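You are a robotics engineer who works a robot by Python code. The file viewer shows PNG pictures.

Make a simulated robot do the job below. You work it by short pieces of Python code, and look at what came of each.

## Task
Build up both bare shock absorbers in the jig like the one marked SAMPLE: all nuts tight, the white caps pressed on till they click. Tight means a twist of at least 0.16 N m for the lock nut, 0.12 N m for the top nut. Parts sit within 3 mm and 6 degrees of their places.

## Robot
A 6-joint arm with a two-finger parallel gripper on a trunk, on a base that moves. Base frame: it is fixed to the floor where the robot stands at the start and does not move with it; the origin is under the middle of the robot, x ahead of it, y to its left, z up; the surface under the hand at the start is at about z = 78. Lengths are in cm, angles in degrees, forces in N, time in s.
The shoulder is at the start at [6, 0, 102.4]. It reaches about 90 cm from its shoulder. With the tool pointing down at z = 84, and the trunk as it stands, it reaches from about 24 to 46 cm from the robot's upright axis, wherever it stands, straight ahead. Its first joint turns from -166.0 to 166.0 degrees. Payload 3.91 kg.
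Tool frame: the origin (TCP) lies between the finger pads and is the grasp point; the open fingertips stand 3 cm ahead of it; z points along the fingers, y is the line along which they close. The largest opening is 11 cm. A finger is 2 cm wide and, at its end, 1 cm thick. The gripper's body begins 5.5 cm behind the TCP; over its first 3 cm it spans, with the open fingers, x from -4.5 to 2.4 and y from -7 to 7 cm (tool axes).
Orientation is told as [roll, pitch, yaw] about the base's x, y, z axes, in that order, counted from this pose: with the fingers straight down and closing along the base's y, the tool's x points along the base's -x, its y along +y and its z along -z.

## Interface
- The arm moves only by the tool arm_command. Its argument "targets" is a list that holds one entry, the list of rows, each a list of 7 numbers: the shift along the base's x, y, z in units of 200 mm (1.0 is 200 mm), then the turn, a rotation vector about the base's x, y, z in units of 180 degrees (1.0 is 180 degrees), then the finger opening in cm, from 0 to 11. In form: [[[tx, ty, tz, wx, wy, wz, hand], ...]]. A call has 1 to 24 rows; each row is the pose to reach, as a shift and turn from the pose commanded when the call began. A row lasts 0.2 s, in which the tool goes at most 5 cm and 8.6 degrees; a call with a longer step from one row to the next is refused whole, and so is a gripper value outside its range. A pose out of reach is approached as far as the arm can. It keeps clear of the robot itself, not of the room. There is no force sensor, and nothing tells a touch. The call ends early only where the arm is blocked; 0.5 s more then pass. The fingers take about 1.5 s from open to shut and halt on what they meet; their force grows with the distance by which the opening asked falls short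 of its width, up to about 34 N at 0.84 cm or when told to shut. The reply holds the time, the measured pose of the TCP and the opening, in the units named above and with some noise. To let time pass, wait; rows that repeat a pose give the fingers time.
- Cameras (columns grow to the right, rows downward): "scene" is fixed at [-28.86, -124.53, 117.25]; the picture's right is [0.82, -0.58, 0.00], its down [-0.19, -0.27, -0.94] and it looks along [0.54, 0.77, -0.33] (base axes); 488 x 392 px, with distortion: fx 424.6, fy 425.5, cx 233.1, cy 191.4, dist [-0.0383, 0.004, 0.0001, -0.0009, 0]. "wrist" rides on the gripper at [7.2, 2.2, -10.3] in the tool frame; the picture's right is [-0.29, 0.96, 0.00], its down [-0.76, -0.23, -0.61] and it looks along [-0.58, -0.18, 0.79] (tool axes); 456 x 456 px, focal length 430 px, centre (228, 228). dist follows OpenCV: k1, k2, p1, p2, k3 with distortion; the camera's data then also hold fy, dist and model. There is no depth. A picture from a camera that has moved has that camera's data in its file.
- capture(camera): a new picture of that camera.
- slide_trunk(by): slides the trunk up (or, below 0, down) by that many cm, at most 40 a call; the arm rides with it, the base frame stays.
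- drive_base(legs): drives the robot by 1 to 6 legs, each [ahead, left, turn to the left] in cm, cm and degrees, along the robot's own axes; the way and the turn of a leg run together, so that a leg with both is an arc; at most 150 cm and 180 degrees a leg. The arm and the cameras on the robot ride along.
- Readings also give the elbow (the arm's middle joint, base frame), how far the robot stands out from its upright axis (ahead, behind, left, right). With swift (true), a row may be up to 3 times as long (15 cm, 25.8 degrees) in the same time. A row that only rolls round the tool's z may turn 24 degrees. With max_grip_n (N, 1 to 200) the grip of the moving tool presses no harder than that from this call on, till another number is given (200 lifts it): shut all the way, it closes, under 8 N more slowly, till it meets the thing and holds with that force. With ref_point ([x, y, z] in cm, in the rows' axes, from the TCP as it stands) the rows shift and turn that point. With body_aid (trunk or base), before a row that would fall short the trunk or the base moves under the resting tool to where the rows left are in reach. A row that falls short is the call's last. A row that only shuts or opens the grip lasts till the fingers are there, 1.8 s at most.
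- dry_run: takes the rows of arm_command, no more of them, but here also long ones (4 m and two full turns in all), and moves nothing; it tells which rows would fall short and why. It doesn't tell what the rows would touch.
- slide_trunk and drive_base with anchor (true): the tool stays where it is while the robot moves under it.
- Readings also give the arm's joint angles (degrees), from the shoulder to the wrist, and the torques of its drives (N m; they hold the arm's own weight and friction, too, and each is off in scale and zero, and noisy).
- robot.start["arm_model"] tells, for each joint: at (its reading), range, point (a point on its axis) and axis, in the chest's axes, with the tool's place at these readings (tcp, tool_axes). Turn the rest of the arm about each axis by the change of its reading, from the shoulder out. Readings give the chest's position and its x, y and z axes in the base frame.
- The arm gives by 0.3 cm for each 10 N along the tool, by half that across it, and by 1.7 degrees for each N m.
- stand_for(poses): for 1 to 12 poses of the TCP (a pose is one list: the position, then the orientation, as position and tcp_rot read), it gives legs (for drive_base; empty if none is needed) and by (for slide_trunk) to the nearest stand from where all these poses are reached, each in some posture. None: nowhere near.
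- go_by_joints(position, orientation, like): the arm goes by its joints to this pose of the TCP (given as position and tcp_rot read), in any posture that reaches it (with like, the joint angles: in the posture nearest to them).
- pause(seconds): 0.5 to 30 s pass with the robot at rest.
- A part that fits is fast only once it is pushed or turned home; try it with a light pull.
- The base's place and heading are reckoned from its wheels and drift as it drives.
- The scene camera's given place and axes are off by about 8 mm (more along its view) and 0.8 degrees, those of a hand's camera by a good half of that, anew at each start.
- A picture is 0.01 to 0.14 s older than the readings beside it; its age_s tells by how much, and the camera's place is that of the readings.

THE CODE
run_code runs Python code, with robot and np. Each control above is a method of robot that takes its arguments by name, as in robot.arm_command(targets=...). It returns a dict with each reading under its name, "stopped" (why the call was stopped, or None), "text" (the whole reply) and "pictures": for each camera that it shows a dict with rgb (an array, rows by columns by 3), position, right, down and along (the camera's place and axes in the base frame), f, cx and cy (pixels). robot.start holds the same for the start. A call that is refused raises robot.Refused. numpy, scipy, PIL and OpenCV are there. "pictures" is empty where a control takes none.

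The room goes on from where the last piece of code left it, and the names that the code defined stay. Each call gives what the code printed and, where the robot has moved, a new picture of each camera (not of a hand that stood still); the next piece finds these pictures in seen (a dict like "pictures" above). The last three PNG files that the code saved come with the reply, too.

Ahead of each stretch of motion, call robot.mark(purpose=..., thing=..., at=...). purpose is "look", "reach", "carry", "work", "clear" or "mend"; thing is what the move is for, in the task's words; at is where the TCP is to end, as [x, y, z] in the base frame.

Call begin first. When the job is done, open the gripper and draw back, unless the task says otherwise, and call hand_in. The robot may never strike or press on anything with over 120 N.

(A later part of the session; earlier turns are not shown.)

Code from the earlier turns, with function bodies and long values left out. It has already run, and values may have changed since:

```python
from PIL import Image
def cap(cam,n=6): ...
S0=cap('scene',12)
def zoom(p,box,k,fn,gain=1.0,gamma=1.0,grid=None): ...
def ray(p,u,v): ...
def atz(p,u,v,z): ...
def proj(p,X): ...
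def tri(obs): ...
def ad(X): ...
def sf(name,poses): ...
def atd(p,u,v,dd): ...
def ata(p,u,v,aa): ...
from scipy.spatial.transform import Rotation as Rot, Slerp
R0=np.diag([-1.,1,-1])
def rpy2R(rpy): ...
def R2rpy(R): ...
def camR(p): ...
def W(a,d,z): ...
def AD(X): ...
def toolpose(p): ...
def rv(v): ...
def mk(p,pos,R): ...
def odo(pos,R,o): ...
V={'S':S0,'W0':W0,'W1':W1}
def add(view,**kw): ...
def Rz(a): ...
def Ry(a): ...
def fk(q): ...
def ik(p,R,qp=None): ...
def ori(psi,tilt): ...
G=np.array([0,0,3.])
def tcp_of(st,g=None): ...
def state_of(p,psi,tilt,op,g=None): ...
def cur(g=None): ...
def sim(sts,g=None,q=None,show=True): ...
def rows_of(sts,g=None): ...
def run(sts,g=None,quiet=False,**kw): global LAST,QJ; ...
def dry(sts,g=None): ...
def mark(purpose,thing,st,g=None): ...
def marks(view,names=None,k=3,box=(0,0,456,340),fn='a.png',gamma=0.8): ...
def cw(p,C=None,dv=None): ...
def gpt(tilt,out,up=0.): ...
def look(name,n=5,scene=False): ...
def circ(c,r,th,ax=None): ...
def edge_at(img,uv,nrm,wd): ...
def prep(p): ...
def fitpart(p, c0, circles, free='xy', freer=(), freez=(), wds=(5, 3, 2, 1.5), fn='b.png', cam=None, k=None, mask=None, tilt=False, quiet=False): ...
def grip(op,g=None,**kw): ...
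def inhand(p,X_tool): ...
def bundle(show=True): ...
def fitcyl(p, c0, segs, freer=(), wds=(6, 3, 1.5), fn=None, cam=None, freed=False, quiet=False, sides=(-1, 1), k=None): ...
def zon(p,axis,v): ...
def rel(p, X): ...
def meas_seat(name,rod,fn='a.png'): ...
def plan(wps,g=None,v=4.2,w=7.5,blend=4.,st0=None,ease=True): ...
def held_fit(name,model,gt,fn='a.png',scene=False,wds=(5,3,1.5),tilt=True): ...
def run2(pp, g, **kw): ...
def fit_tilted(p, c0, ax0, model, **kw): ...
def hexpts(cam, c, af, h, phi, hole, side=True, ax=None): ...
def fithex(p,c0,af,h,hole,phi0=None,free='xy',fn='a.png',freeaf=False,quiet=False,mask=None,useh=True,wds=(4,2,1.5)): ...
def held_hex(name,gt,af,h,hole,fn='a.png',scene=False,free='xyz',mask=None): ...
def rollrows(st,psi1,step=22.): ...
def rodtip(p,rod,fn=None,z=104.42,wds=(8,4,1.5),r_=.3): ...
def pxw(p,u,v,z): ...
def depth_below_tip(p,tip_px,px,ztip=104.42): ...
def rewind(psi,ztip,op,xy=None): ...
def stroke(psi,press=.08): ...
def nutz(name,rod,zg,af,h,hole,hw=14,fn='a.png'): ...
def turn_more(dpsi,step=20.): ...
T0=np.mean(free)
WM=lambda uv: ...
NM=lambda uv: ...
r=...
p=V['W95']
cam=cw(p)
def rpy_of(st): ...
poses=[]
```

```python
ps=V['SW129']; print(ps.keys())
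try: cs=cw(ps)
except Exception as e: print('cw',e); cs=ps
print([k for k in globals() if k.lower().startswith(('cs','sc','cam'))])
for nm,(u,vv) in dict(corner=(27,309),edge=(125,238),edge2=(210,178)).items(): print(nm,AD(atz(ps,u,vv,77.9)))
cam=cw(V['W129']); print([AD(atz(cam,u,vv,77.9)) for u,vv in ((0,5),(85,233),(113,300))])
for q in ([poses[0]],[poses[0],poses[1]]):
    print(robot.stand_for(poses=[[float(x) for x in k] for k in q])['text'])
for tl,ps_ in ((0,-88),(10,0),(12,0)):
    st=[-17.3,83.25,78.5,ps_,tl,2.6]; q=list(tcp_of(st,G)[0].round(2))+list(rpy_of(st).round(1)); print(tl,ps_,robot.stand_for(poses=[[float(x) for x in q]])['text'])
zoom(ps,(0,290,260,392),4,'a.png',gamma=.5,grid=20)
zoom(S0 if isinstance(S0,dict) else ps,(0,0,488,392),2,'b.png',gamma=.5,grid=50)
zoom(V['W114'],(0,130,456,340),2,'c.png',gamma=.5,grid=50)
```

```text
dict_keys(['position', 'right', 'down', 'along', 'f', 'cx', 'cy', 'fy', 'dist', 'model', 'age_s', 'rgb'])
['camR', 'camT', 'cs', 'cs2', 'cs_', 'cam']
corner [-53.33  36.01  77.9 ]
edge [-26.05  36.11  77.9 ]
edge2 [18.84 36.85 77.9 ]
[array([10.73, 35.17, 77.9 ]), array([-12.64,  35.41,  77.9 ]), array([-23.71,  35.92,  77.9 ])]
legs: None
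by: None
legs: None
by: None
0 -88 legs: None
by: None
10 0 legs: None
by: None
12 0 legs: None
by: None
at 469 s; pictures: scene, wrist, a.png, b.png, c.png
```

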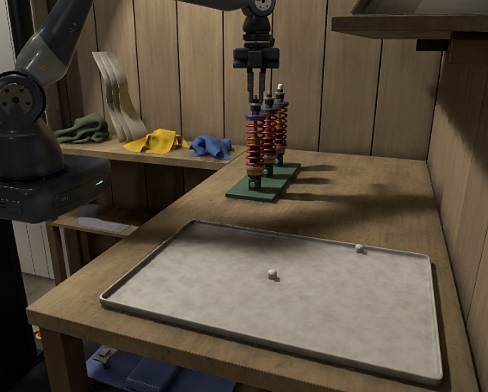

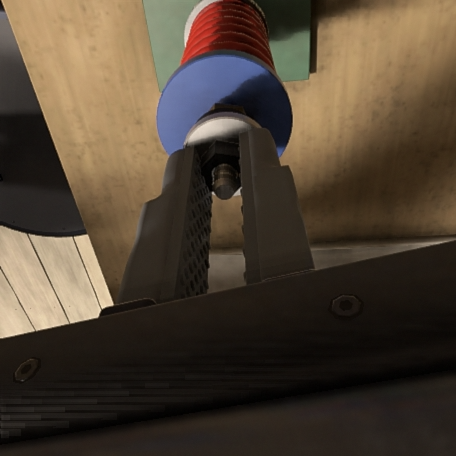

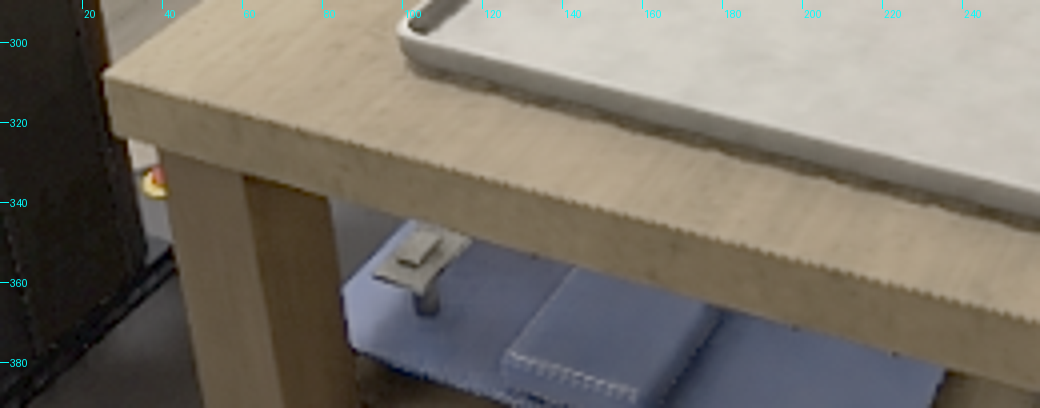

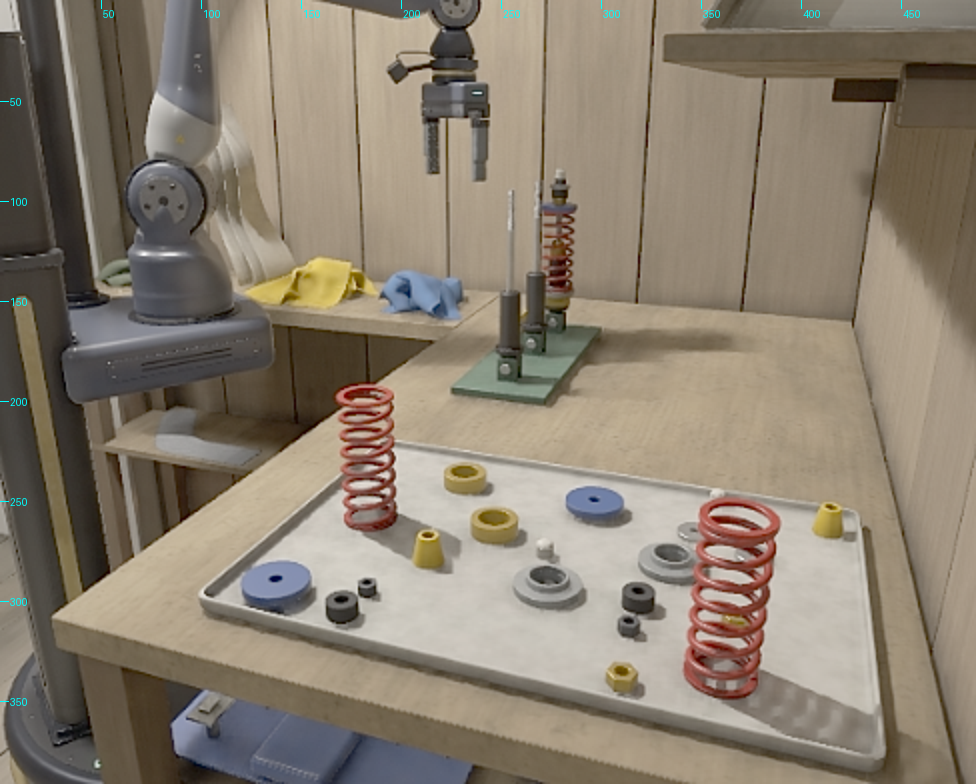

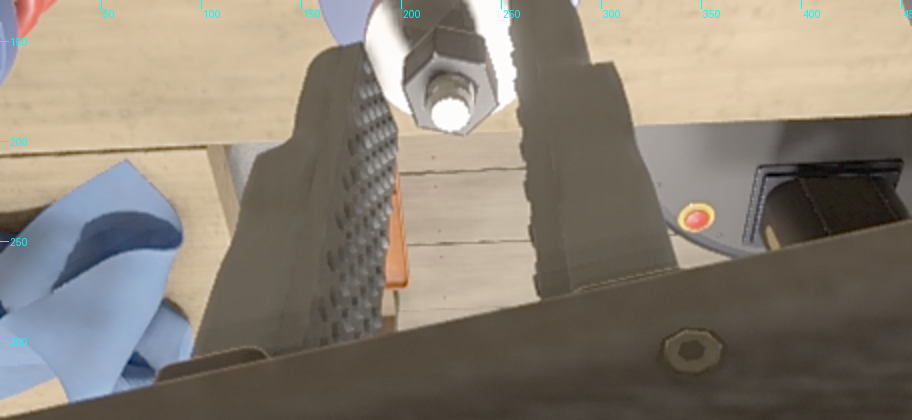

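```python
for nm,fn in (('W0','a.png'),('W1','b.png')):
    q=globals()[nm]; print(nm,AD(np.array(q['position'])),AD(np.array(q['along']))); zoom(q,(0,0,456,456),2,fn,gamma=.5,grid=50)
print([(k,AD(np.array(v['position'])).round(0).tolist()) for k,v in V.items() if k.startswith('W') and AD(np.array(v['position']))[1]<40])
zoom(ps,(60,335,260,392),5,'c.png',gamma=.4,grid=20)
```

```text
W0 [ 18.15  33.96 117.69] [ 0.38  0.48 -0.8 ]
W1 [-42.07  38.97 121.55] [-0.17  0.58 -0.79]
[('W0', [18.0, 34.0, 118.0]), ('W1', [-42.0, 39.0, 122.0]), ('W5', [11.0, 39.0, 112.0]), ('W6', [11.0, 40.0, 98.0]), ('W7', [11.0, 40.0, 97.0]), ('W8', [11.0, 40.0, 90.0]), ('W11', [11.0, 40.0, 113.0]), ('W12', [11.0, 40.0, 98.0]), ('W13', [11.0, 40.0, 96.0]), ('W14', [11.0, 40.0, 92.0]), ('W17', [11.0, 39.0, 111.0]), ('W18', [11.0, 40.0, 109.0]), ('W19', [11.0, 39.0, 104.0]), ('W20', [11.0, 39.0, 97.0]), ('W33', [23.0, 40.0, 112.0]), ('W34', [23.0, 39.0, 98.0]), ('W35', [23.0, 40.0, 96.0]), ('W36', [24.0, 40.0, 90.0]), ('W39', [23.0, 40.0, 111.0]), ('W40', [24.0, 40.0, 97.0]), ('W41', [24.0, 40.0, 96.0]), ('W42', [24.0, 38.0, 93.0]), ('W43', [23.0, 38.0, 92.0]), ('W44', [23.0, 38.0, 87.0]), ('W47', [24.0, 39.0, 112.0]), ('W48', [24.0, 39.0, 110.0]), ('W49', [24.0, 40.0, 105.0]), ('W50', [24.0, 39.0, 98.0])]
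at 469 s; pictures: a.png, b.png, c.png
```

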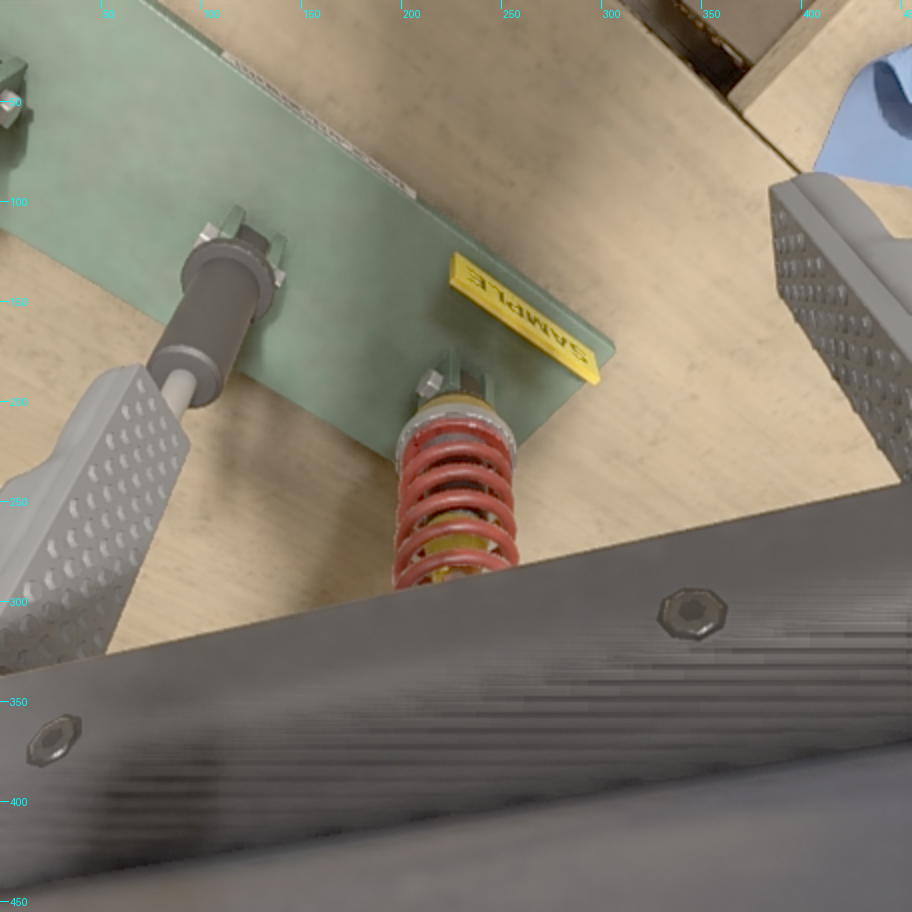

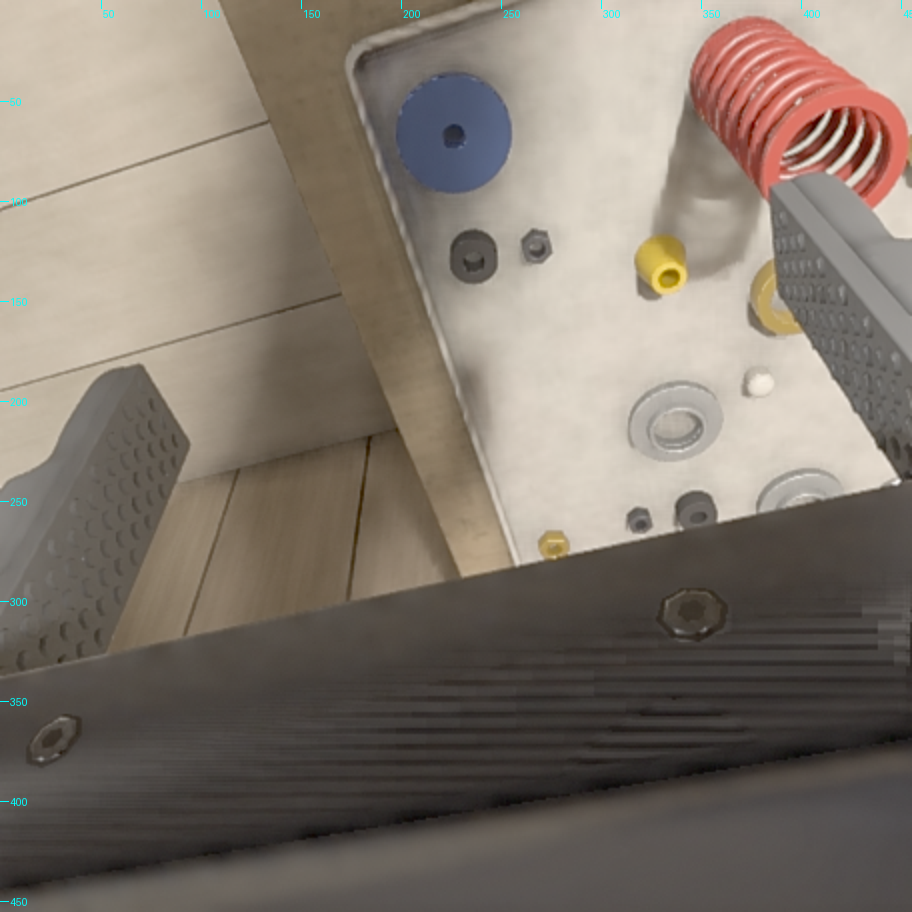

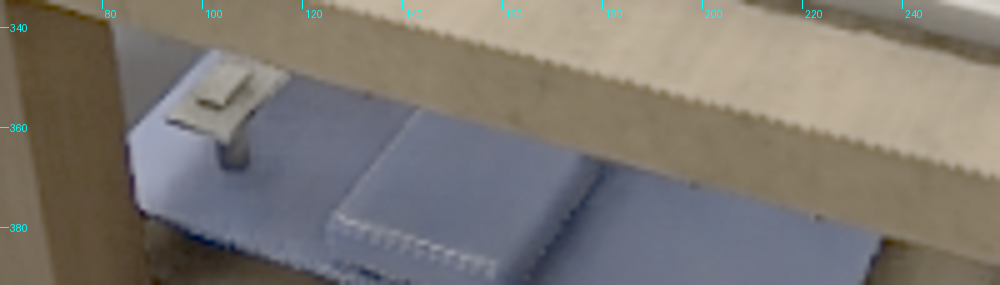

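```python
g=G.copy(); st=cur(g); up=st.copy(); up[2]=106.4; up[5]=2.8
mark('clear','top nut',up,g)
grip(2.8,g,quiet=True)
pp=plan([up],g,v=3.); run(pp,g,quiet=True)
hov=[-32.3,70.12,81.2,-78,0,2.8]
mark('reach','white cap',[-32.3,70.15,78.6,-78,0,2.8],g)
pp=plan([[-3,55,106.4,-78,0,2.8],[-30.5,69,87,-78,0,2.8],hov],g,v=4.5,w=8,blend=[6,4]); print(len(pp)); sim(pp,g)
r=run(pp,g)
p=look('W130',scene=True)
zoom(p,(185,90,265,170),10,'c.png',gamma=1,grid=10)
zoom(V['SW130'],(240,78,296,130),14,'b.png',gamma=.7,grid=10)
```

```text
16
16 rows; q end [ 8. 67. 52. -0. 61. 71.] min [-36.  34.  52.  -0.  61.  71.] max [  8.  67.  70.  -0.  84. 115.] min|J6| 61.0 reach 60.3 step 5.0
t 474.5 G [-32.3   70.12  81.2  -78.     0.  ] err [-0.    0.2  -0.12] cam None rot [0.02 0.1  0.  ]  open 2.81 chest z 106.34
   q [ 7.9 66.9 51.8  0.1 61.3 70.9] tq [-1.0, -22.11, -1.52, -7.0, 0.09, 0.05, -0.1]
W130 cam-cmd [-0.04  0.2  -0.17] [0.05 0.   0.05]
at 475 s; pictures: scene, wrist, c.png, b.png
```

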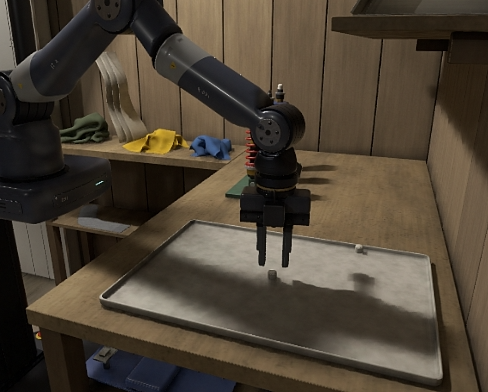

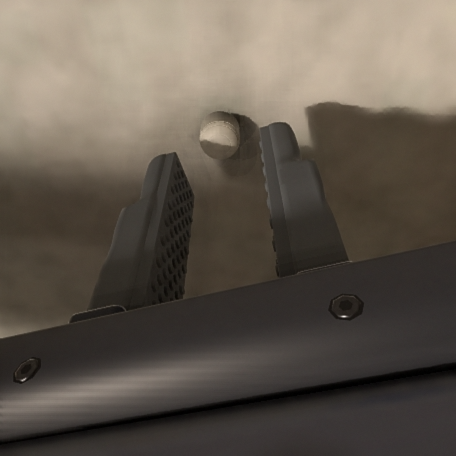

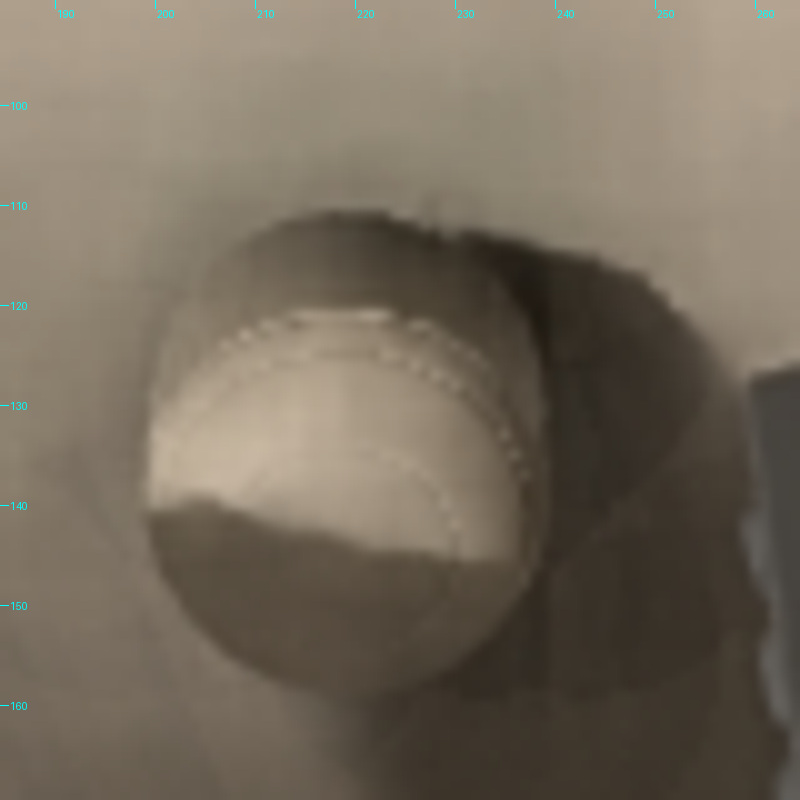

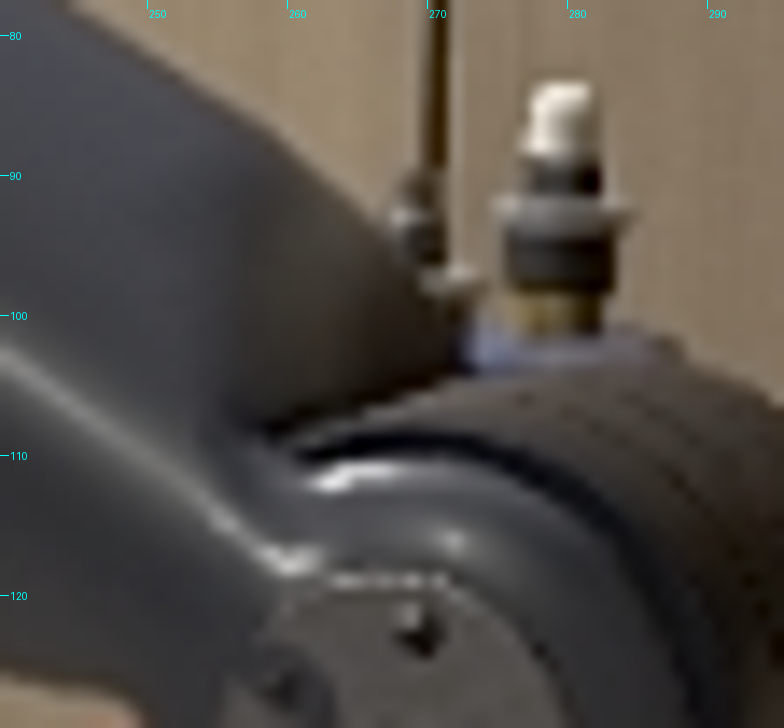

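```python
cam=cw(p)
c,rs,zs,px=fitpart(p,atz(cam,219,138.5,79.3),[(.76,0,-110,110),(.76,-1.0,-60,60),(.66,.2,130,230)],free='xy',freer=(0,1),freez=(1,2),fn='a.png',wds=(2.5,1.5,1.2)); print(rel(p,c))
c,rs,zs,px=fitpart(p,c,[(.76,0,-110,110),(.76,-1.0,-60,60)],free='xy',freez=(1,),fn='b.png',wds=(1.5,1.2)); print(rel(p,c))
for z in (79.5,79.6,79.7,79.8): print(z,AD(atz(cam,219.3,144.2,z)))
```

```text
fit [-32.18  70.12  79.3 ] r [0.78 0.76 0.66] dz [ 0.   -0.94  0.34] tilt(a,d)  med res 0.15 n 72 px [219.29 139.4 ]
[-32.16  69.93  79.44]
fit [-32.17  70.13  79.3 ] r [0.76 0.76] dz [ 0.  -0.9] tilt(a,d)  med res 0.22 n 56 px [219.47 139.03]
[-32.15  69.93  79.44]
79.5 [-32.28  70.12  79.5 ]
79.6 [-32.23  70.12  79.6 ]
79.7 [-32.18  70.13  79.7 ]
79.8 [-32.14  70.13  79.8 ]
at 475 s; pictures: a.png, b.png
```

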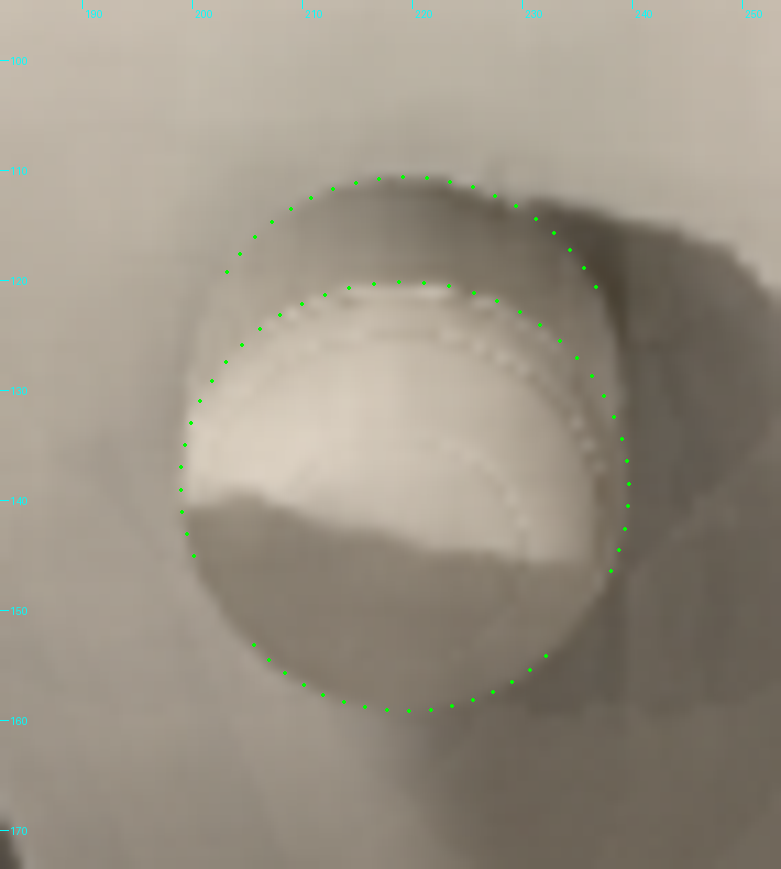

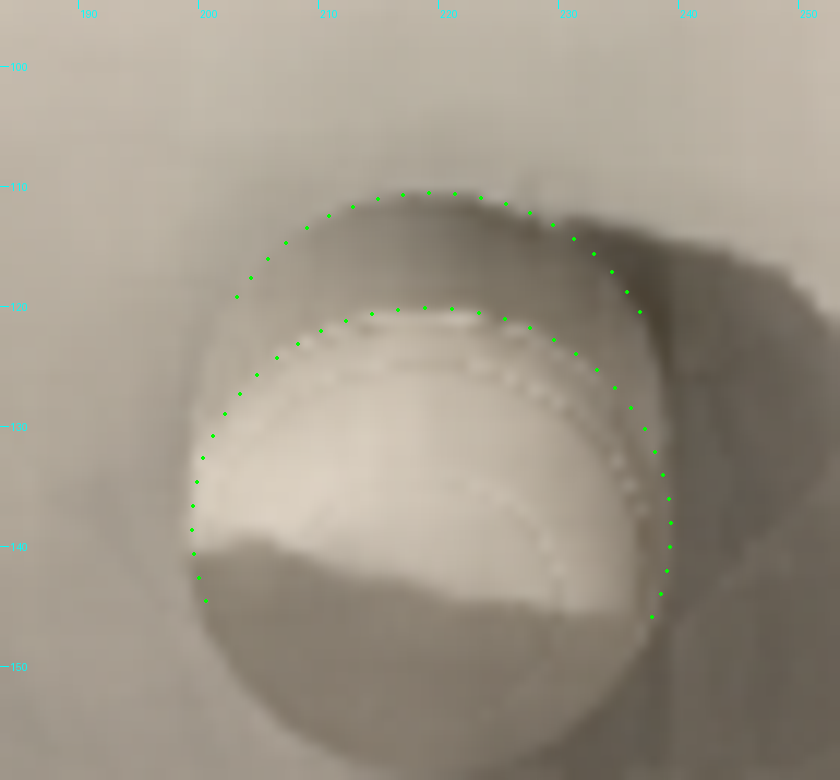

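```python
pp=[[-32.21,70.0,z,-78,0,2.8] for z in (80.4,79.5,78.9,78.62)]
r=run(pp,g)
r=grip(0,g,max_grip_n=20)
CAPM=[(.76,0,-60,50),(.76,-.9,-55,45),(.66,.32,140,215)]
CM=lambda uv:(uv[:,0]>203)&(uv[:,0]<237)
p=look('W131'); t_,R_=p['tool']
c,rs,zs,px=fitpart(p,t_+R_@[0,0,2.38],CAPM,free='xy',fn='a.png',wds=(4,2,1.5),mask=CM); x=R_.T@(c-t_); print(x)
assert 1.3<r['opening']<1.6
g=np.array([x[0],0,2.38]); s0=cur(g); print(s0)
pp=plan([[s0[0]+.3,s0[1]-.5,86,-78,0,0],[-8,55,108.5,-78,0,0],[8.8,53.22,108.2,-78,0,0],[8.8,53.22,106.5,-78,0,0]],g,v=4.5,blend=[4,6,.8]); sim(pp,g)
mark('carry','white cap',[8.82,53.22,104.5,-78,0,0],g)
r=run(pp,g)
p=look('W132'); t_,R_=p['tool']
c,rs,zs,px=fitpart(p,t_+R_@g,CAPM,free='xy',fn='b.png',wds=(4,2,1.5),mask=CM); x=R_.T@(c-t_); print(x)
zoom(p,(160,60,290,210),6,'c.png',gamma=.6,grid=10)
```

```text
t 475.6 G [-32.21  70.    78.62 -78.     0.  ] err [ 0.05  0.18 -0.06] cam None rot [0.02 0.1  0.  ]  open 2.81 chest z 106.35
   q [ 7.8 69.3 51.9  0.1 58.8 71. ] tq [-0.59, -22.65, -1.23, -6.86, 0.1, 0.09, -0.19]
t 476.7 G [-32.21  70.    78.62 -78.     0.  ] err [ 0.06  0.24 -0.01] cam None rot [ 0.2  -0.04  0.  ]  open 1.47 chest z 106.35
   q [ 7.7 69.4 51.5  0.  59.1 71.1] tq [-1.42, -21.69, -1.26, -5.57, 0.19, 0.17, -0.14]
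W131 cam-cmd [ 0.21  0.06 -0.05] [ 0.23 -0.03 -0.  ]
fit [-32.11  70.15  79.21] r [0.76 0.76 0.66] dz [ 0.   -0.9   0.32] tilt(a,d)  med res 0.23 n 37 px [224.77 174.68]
[-0.03  0.    2.38]
[-32.24  70.01  79.24 -78.     0.     0.  ]
17 rows; q end [-37.  41.  55.   0.  84. 116.] min [-37.  31.  53.   0.  60.  71.] max [  8.  67.  72.   0.  86. 116.] min|J6| 60.0 reach 60.1 step 5.0
t 480.8 G [  8.8   53.22 106.5  -78.     0.  ] err [ 0.18 -0.21 -0.07] cam None rot [ 0.2  -0.04  0.  ]  open 1.47 chest z 106.35
   q [-37.5  40.7  55.3   0.1  84.2 116.3] tq [-0.69, -18.28, -1.41, -8.4, 0.07, 0.15, -0.15]
W132 cam-cmd [ 0.24 -0.08 -0.03] [ 0.24 -0.09  0.1 ]
fit [  8.99  53.05 106.45] r [0.76 0.76 0.66] dz [ 0.   -0.9   0.32] tilt(a,d)  med res 0.28 n 37 px [224.35 175.16]
[-0.05 -0.02  2.38]
at 481 s; pictures: scene, wrist, a.png, b.png, c.png
```

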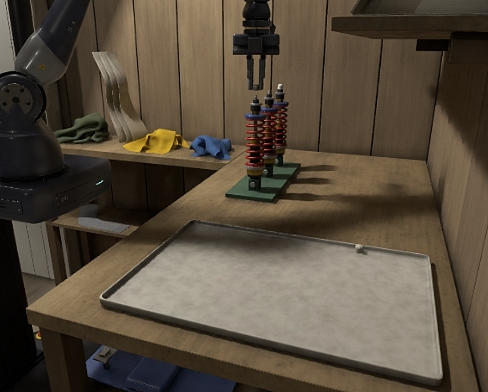

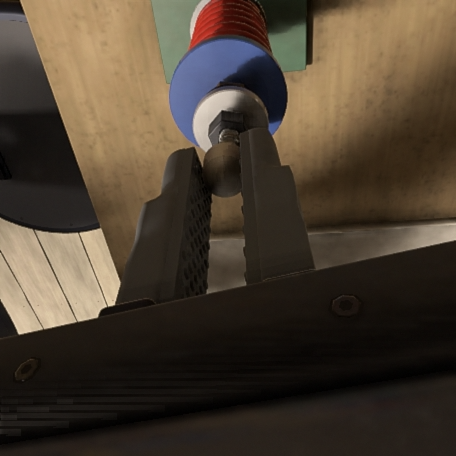

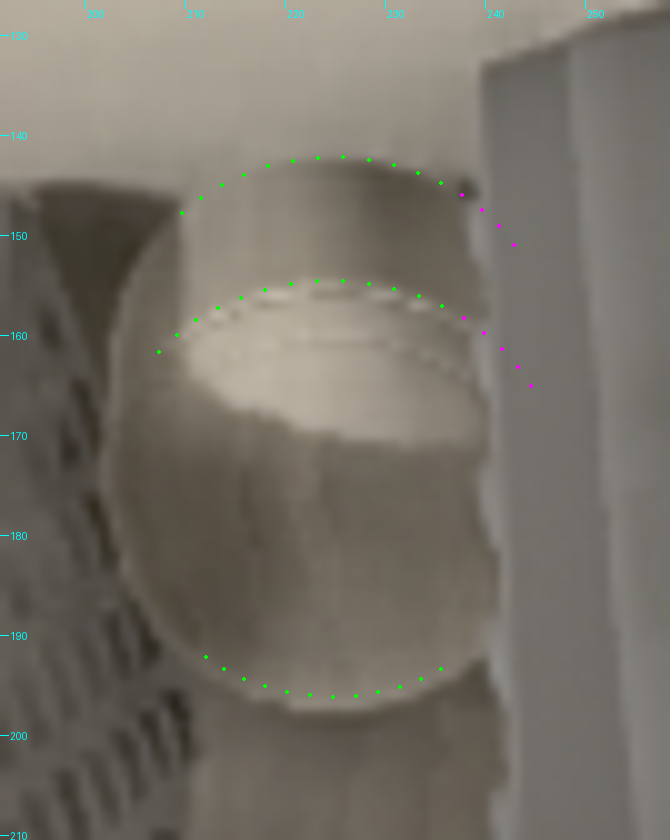

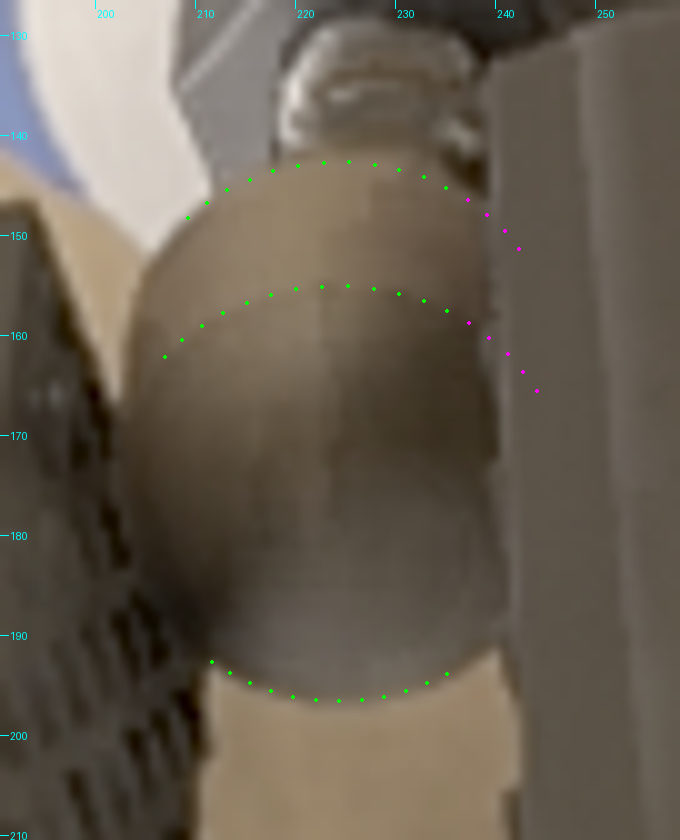

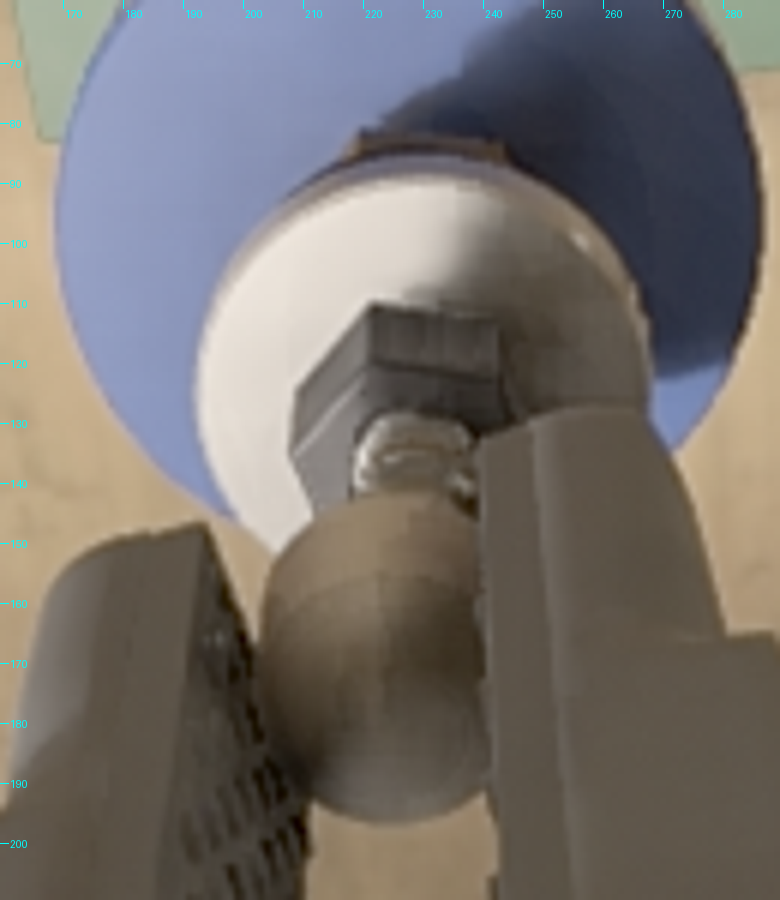

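```python
cam=cw(p)
cn,phi=fithex(p,atz(cam,228.5,138,103.35),1.45,1.0,.44,phi0=-15,free='xy',fn='a.png',wds=(3,2,1.5),mask=lambda uv:((uv[:,1]<128)|((uv[:,0]<216)&(uv[:,1]<144))))
cwsh,_,_,_=fitpart(p,[cn[0],cn[1],102.35],[(1.6,0,-135,135),(1.6,-.37,-40,40)],free='xy',fn='b.png',wds=(2,1.5,1.2),mask=lambda uv:(uv[:,1]<126)|((uv[:,0]<205)&(uv[:,1]<150)))
print('cap',AD(t_+R_@g),'offset',AD(cn-t_-R_@g))
zoom(V['SW129'],(272,78,290,104),32,'c.png',gamma=.7,grid=2)
```

```text
hex [  8.83  53.18 103.35] phi -14.9 af 1.45 score 4.8
fit [  8.87  53.28 102.35] r [1.6 1.6] dz [ 0.   -0.37] tilt(a,d)  med res 0.26 n 49 px [230.83 126.78]
cap [  9.01  53.07 106.45] offset [-0.18  0.11 -3.1 ]
at 481 s; pictures: a.png, b.png, c.png
```

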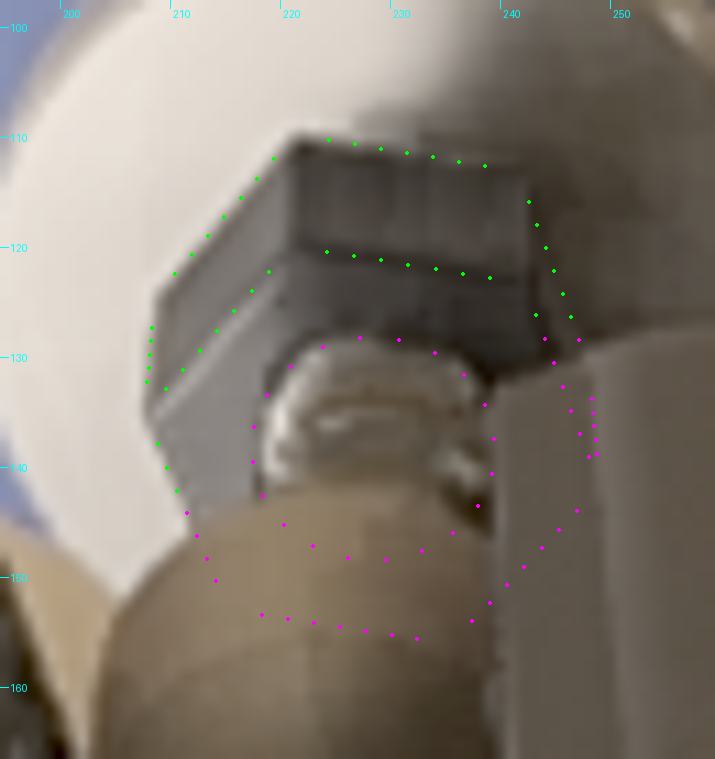

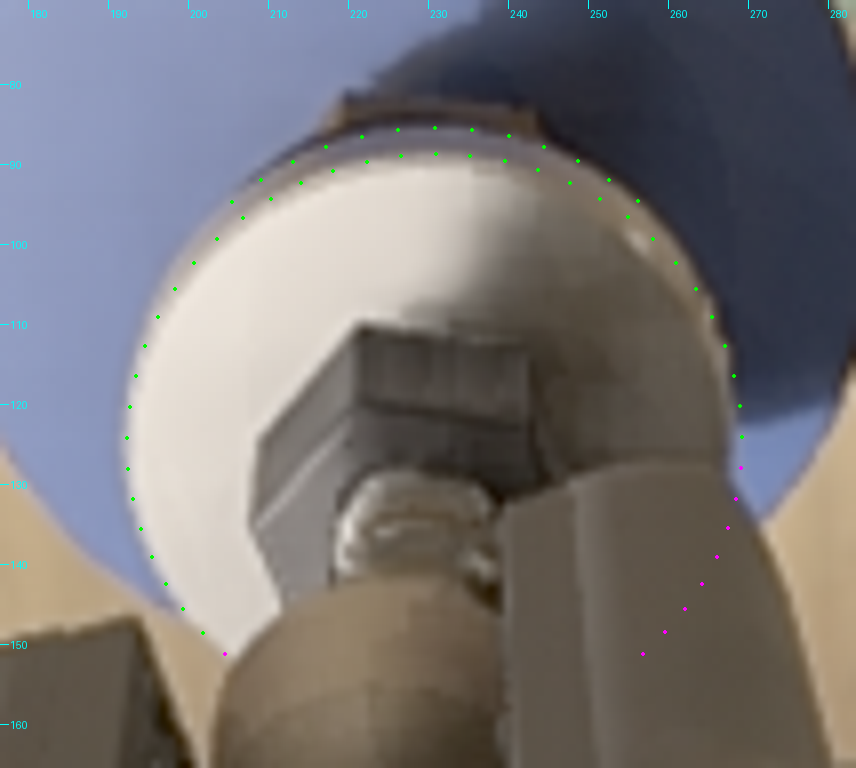

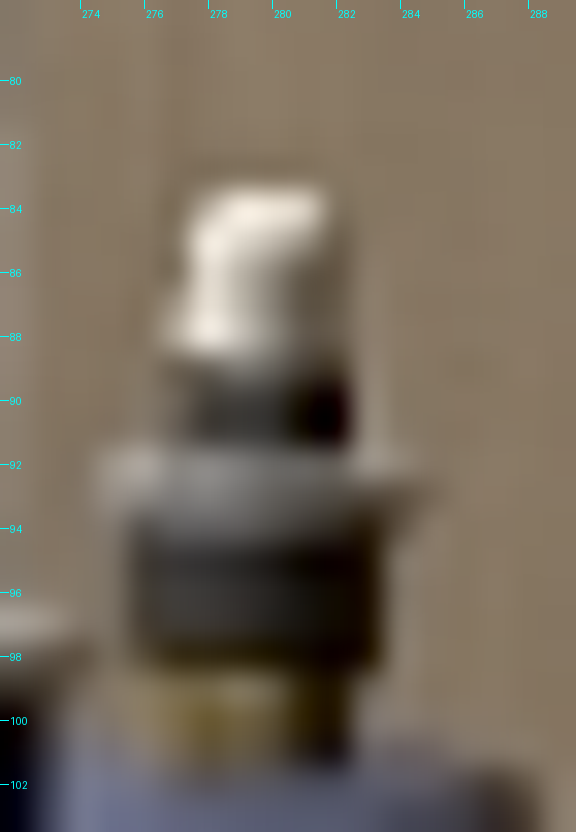

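```python
r=run([[8.75,53.25,z,-78,0,0] for z in (106.1,105.75,105.55)],g)
p=look('W133'); t_,R_=p['tool']; cam=cw(p)
u0=proj(cam,cn)[0]
cn,phi=fithex(p,cn,1.45,1.0,.44,phi0=-15,free='xy',fn='a.png',wds=(4,2,1.5),mask=lambda uv:((uv[:,1]<140)&(uv[:,0]<238))|((uv[:,0]<210)&(uv[:,1]<147)))
cw2,_,_,_=fitpart(p,cwsh,[(1.6,0,-100,100),(1.6,-.37,-40,40)],free='xy',fn='b.png',wds=(4,2,1.5,1.2),mask=lambda uv:(uv[:,1]<126)|((uv[:,0]<205)&(uv[:,1]<145)))
print('offset',AD(cn-t_-R_@g),AD(cw2-t_-R_@g)-[.04,.1,0])
```

```text
t 481.9 G [  8.75  53.25 105.55 -78.     0.  ] err [ 0.08 -0.08 -0.07] cam None rot [ 0.2  -0.04  0.  ]  open 1.47 chest z 106.36
   q [-37.3  40.9  56.7   0.1  82.6 116.1] tq [-1.17, -17.49, -1.37, -8.66, 0.0, 0.15, -0.13]
W133 cam-cmd [ 0.01 -0.16 -0.06] [ 0.18 -0.1   0.11]
hex [  8.86  53.19 103.35] phi -15.7 af 1.45 score 5.2
fit [  8.89  53.29 102.35] r [1.6 1.6] dz [ 0.   -0.37] tilt(a,d)  med res 0.25 n 43 px [229.22 131.45]
offset [ 0.07  0.07 -2.13] [ 0.07  0.07 -3.13]
at 482 s; pictures: scene, wrist, a.png, b.png
```

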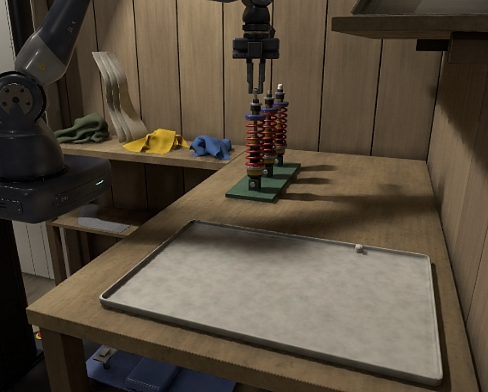

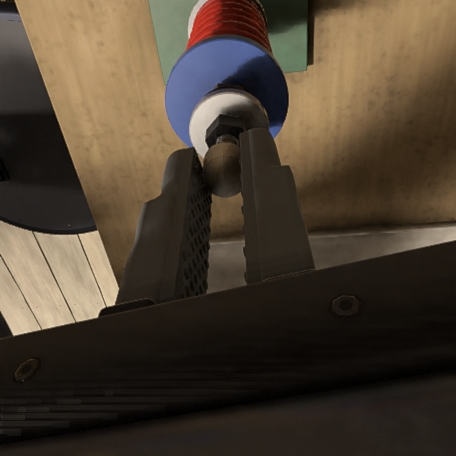

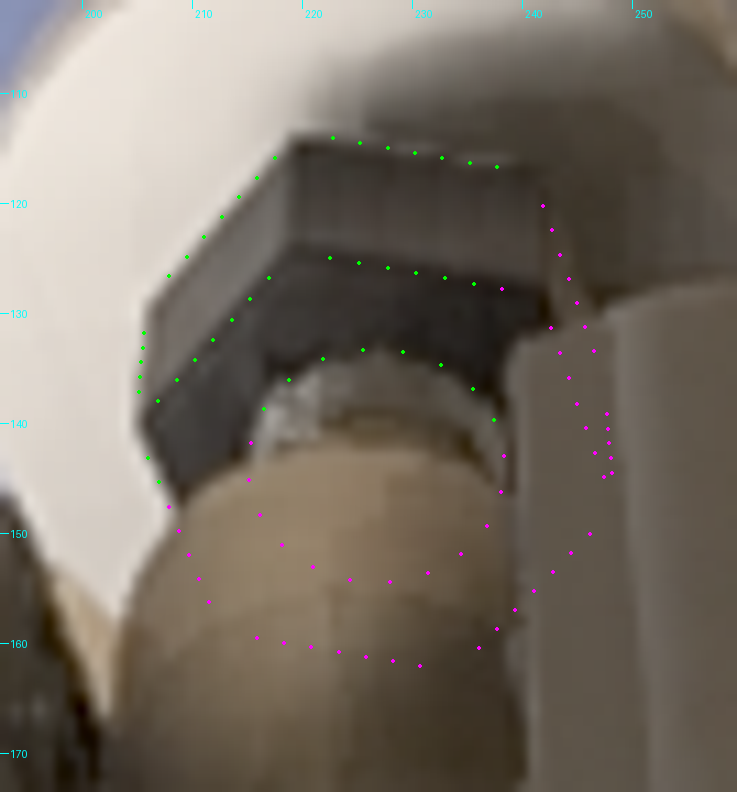

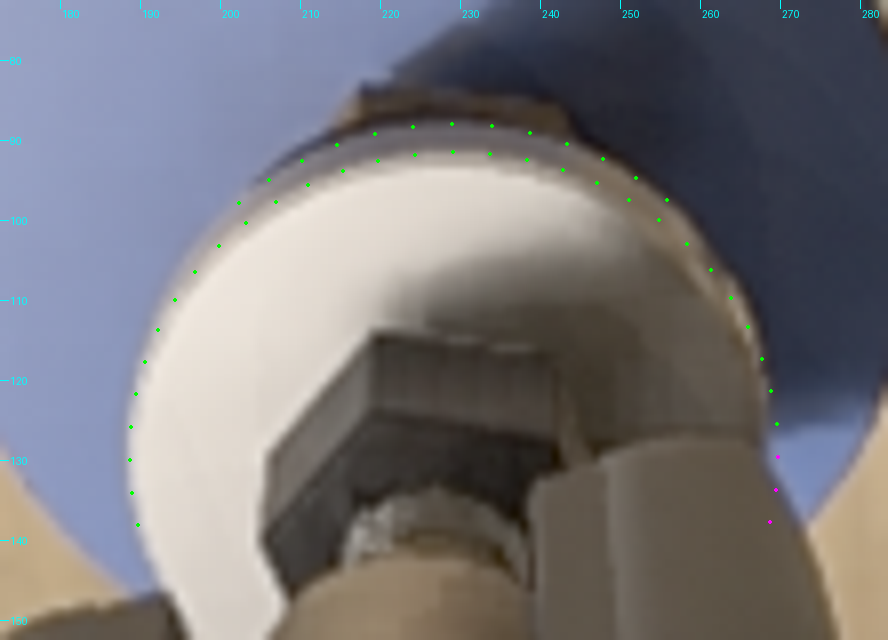

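```python
mark('work','white cap',[8.8,53.3,104.3,-78,0,0],g)
r=run([[8.80,53.30,z,-78,0,0] for z in (105.45,105.25,105.05,104.85)],g,max_grip_n=200)
for z in (104.6,104.35):
    if r['joint torques'][1]>-14.5: break
    r=run([[8.80,53.30,z,-78,0,0]],g)
p=look('W134'); t_,R_=p['tool']; print(AD(t_+R_@g))
zoom(p,(180,95,270,205),8,'c.png',gamma=.6,grid=10)
```

```text
t 482.9 G [  8.8   53.3  104.85 -78.     0.  ] err [ 0.15 -0.14 -0.05] cam None rot [ 0.15 -0.24 -0.  ]  open 1.44 chest z 106.36
   q [-37.4  41.5  57.    0.   81.8 116.3] tq [-1.75, -17.58, -1.43, -8.87, 0.33, 0.02, -0.09]
t 483.4 G [  8.8  53.3 104.6 -78.    0. ] err [0.02 0.02 0.07] cam None rot [ 0.17 -0.14 -0.  ]  open 1.44 chest z 106.36
   q [-37.3  41.5  57.2   0.1  81.5 116.2] tq [-0.75, -17.73, -1.09, -7.88, 0.28, 0.05, -0.16]
t 483.9 G [  8.8   53.3  104.35 -78.     0.  ] err [ 0.   -0.02  0.31] cam None rot [-0.08  0.12 -0.1 ]  open 1.44 chest z 106.37
   q [-37.3  41.2  57.8   0.   80.8 116.2] tq [-1.44, -14.73, -1.45, -5.73, 0.16, 0.29, -0.15]
W134 cam-cmd [ 0.23 -0.26  0.24] [-0.08  0.08  0.14]
[  8.92  53.16 104.62]
at 484 s; pictures: scene, wrist, c.png
```

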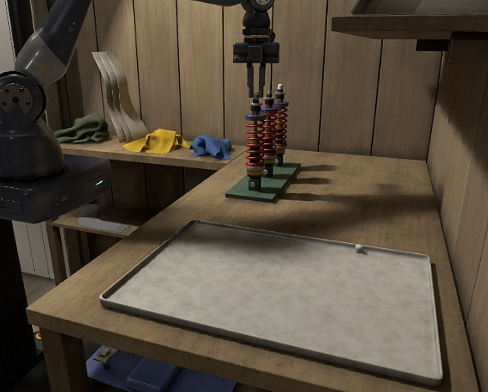

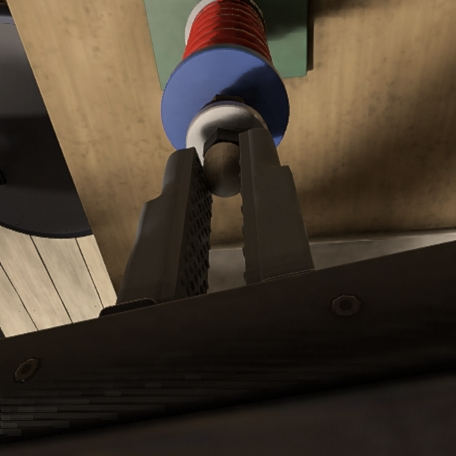

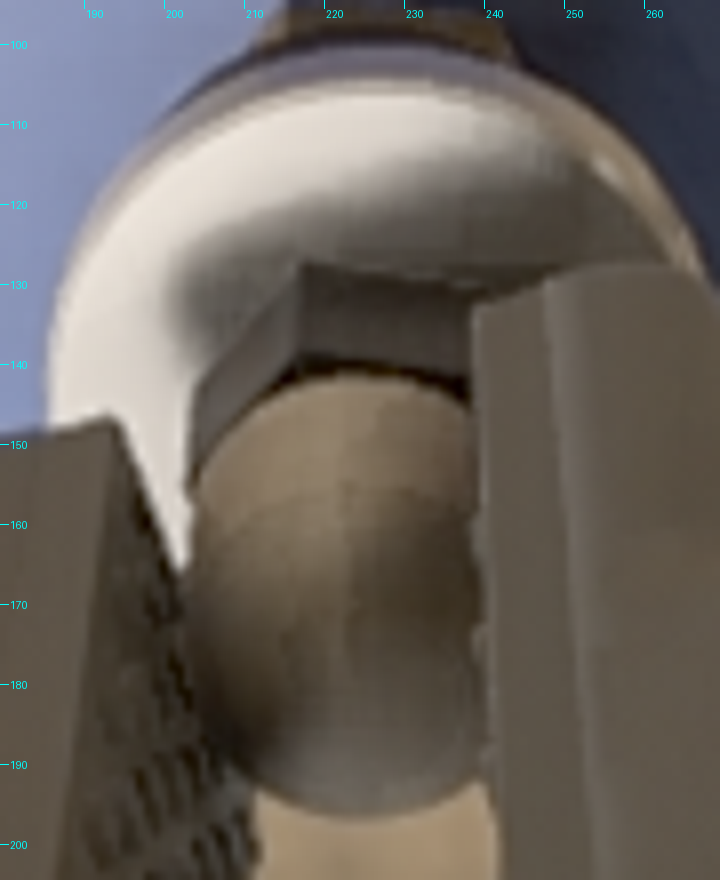

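```python
def capgap(p,rod,fn='a.png',phi0=-15,zc=104.5):
    cam=cw(p); t_,R_=p['tool']; cg=t_+R_@g
    uc=proj(cam,cg)[0]
    cn,phi=fithex(p,[cg[0],cg[1],cg[2]-(zc-103.35)],1.45,1.0,0,phi0=phi0,free='xy',fn=None,wds=(4,2,1.5),quiet=True,mask=lambda uv:(np.hypot(uv[:,0]-uc[0],(uv[:,1]-(uc[1]-13))*1.08)>23.5)&(uv[:,0]<237)&(uv[:,1]<uc[1]-22))
    cc,_,_,_=fitpart(p,[cn[0],cn[1],cg[2]],[(.76,-.9,-55,35)],free='z',fn=fn,wds=(3,2,1.5),quiet=True)
    print('cap bottom above nut top',round(cc[2]-.9-cn[2],3),'nut',AD(cn),phi.round(1),'cap in tool',R_.T@(cc-t_)); return cc[2]-.9-cn[2]
capgap(V['W134'],None,zc=104.62)
r=run([[8.80,53.30,104.15,-78,0,0],[8.80,53.30,104.0,-78,0,0]],g)
p=look('W135'); t_,R_=p['tool']; print(AD(t_+R_@g))
zoom(p,(180,95,270,205),8,'c.png',gamma=.6,grid=10)
```

```text
cap bottom above nut top 0.121 nut [  8.83  53.17 103.35] -15.9 cap in tool [-0.13 -0.01  2.63]
t 484.6 G [  8.8  53.3 104.  -78.    0. ] err [ 0.01 -0.02  0.37] cam None rot [-0.08  0.12 -0.1 ]  open 1.44 chest z 106.38
   q [-37.3  41.4  57.7   0.   80.7 116.2] tq [-1.03, -13.07, -1.52, -5.29, 0.19, -0.39, -0.15]
W135 cam-cmd [ 0.09 -0.06  0.48] [-0.03  0.07  0.05]
[  8.85  53.26 104.43]
at 485 s; pictures: scene, wrist, a.png, c.png
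```

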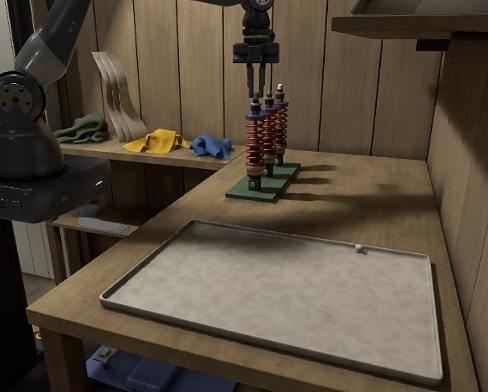

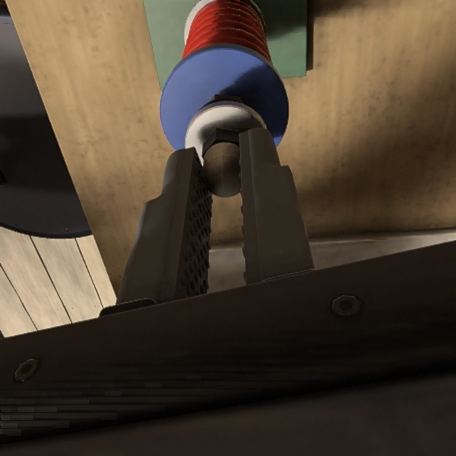

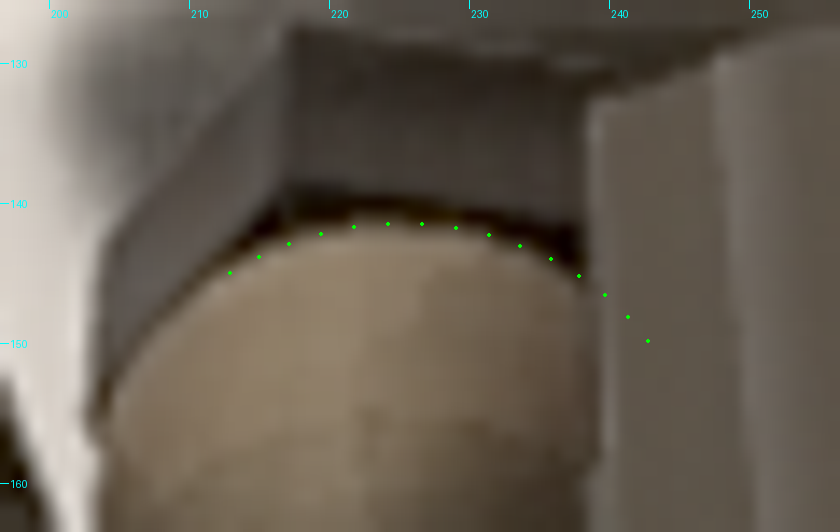

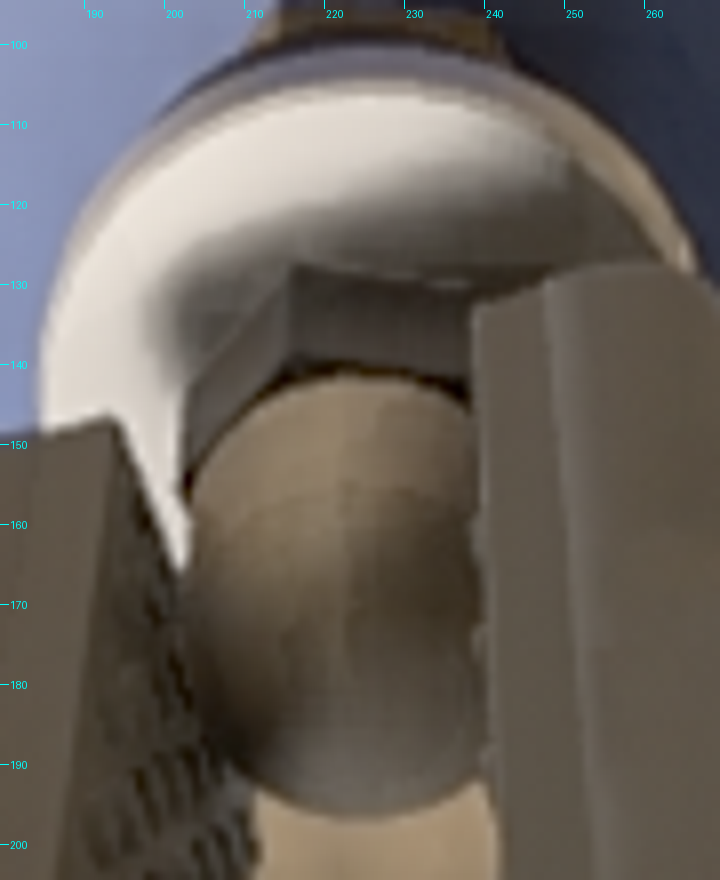

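```python
capgap(V['W135'],None,zc=104.5,fn=None)
r=run([[8.80,53.30,103.8,-78,0,0],[8.80,53.30,103.6,-78,0,0]],g)
p=look('W136'); t_,R_=p['tool']; print(AD(t_+R_@g))
capgap(p,None,zc=104.45,fn=None)
zoom(p,(180,95,270,205),8,'c.png',gamma=.6,grid=10)
```

```text
cap bottom above nut top 0.088 nut [  8.8   53.24 103.28] -15.3 cap in tool [-0.08 -0.03  2.54]
t 485.1 G [  8.8  53.3 103.6 -78.    0. ] err [ 0.   -0.02  0.77] cam None rot [-0.15  0.24 -0.1 ]  open 1.44 chest z 106.42
   q [-37.3  41.5  57.7   0.1  80.5 116.1] tq [-0.35, -7.73, -1.25, -3.42, 0.07, -0.78, -0.18]
W136 cam-cmd [ 0.11 -0.09  0.89] [-0.06  0.21  0.2 ]
[  8.86  53.25 104.43]
cap bottom above nut top 0.081 nut [  8.83  53.23 103.33] -14.9 cap in tool [-0.06 -0.02  2.5 ]
at 485 s; pictures: scene, wrist, c.png
```

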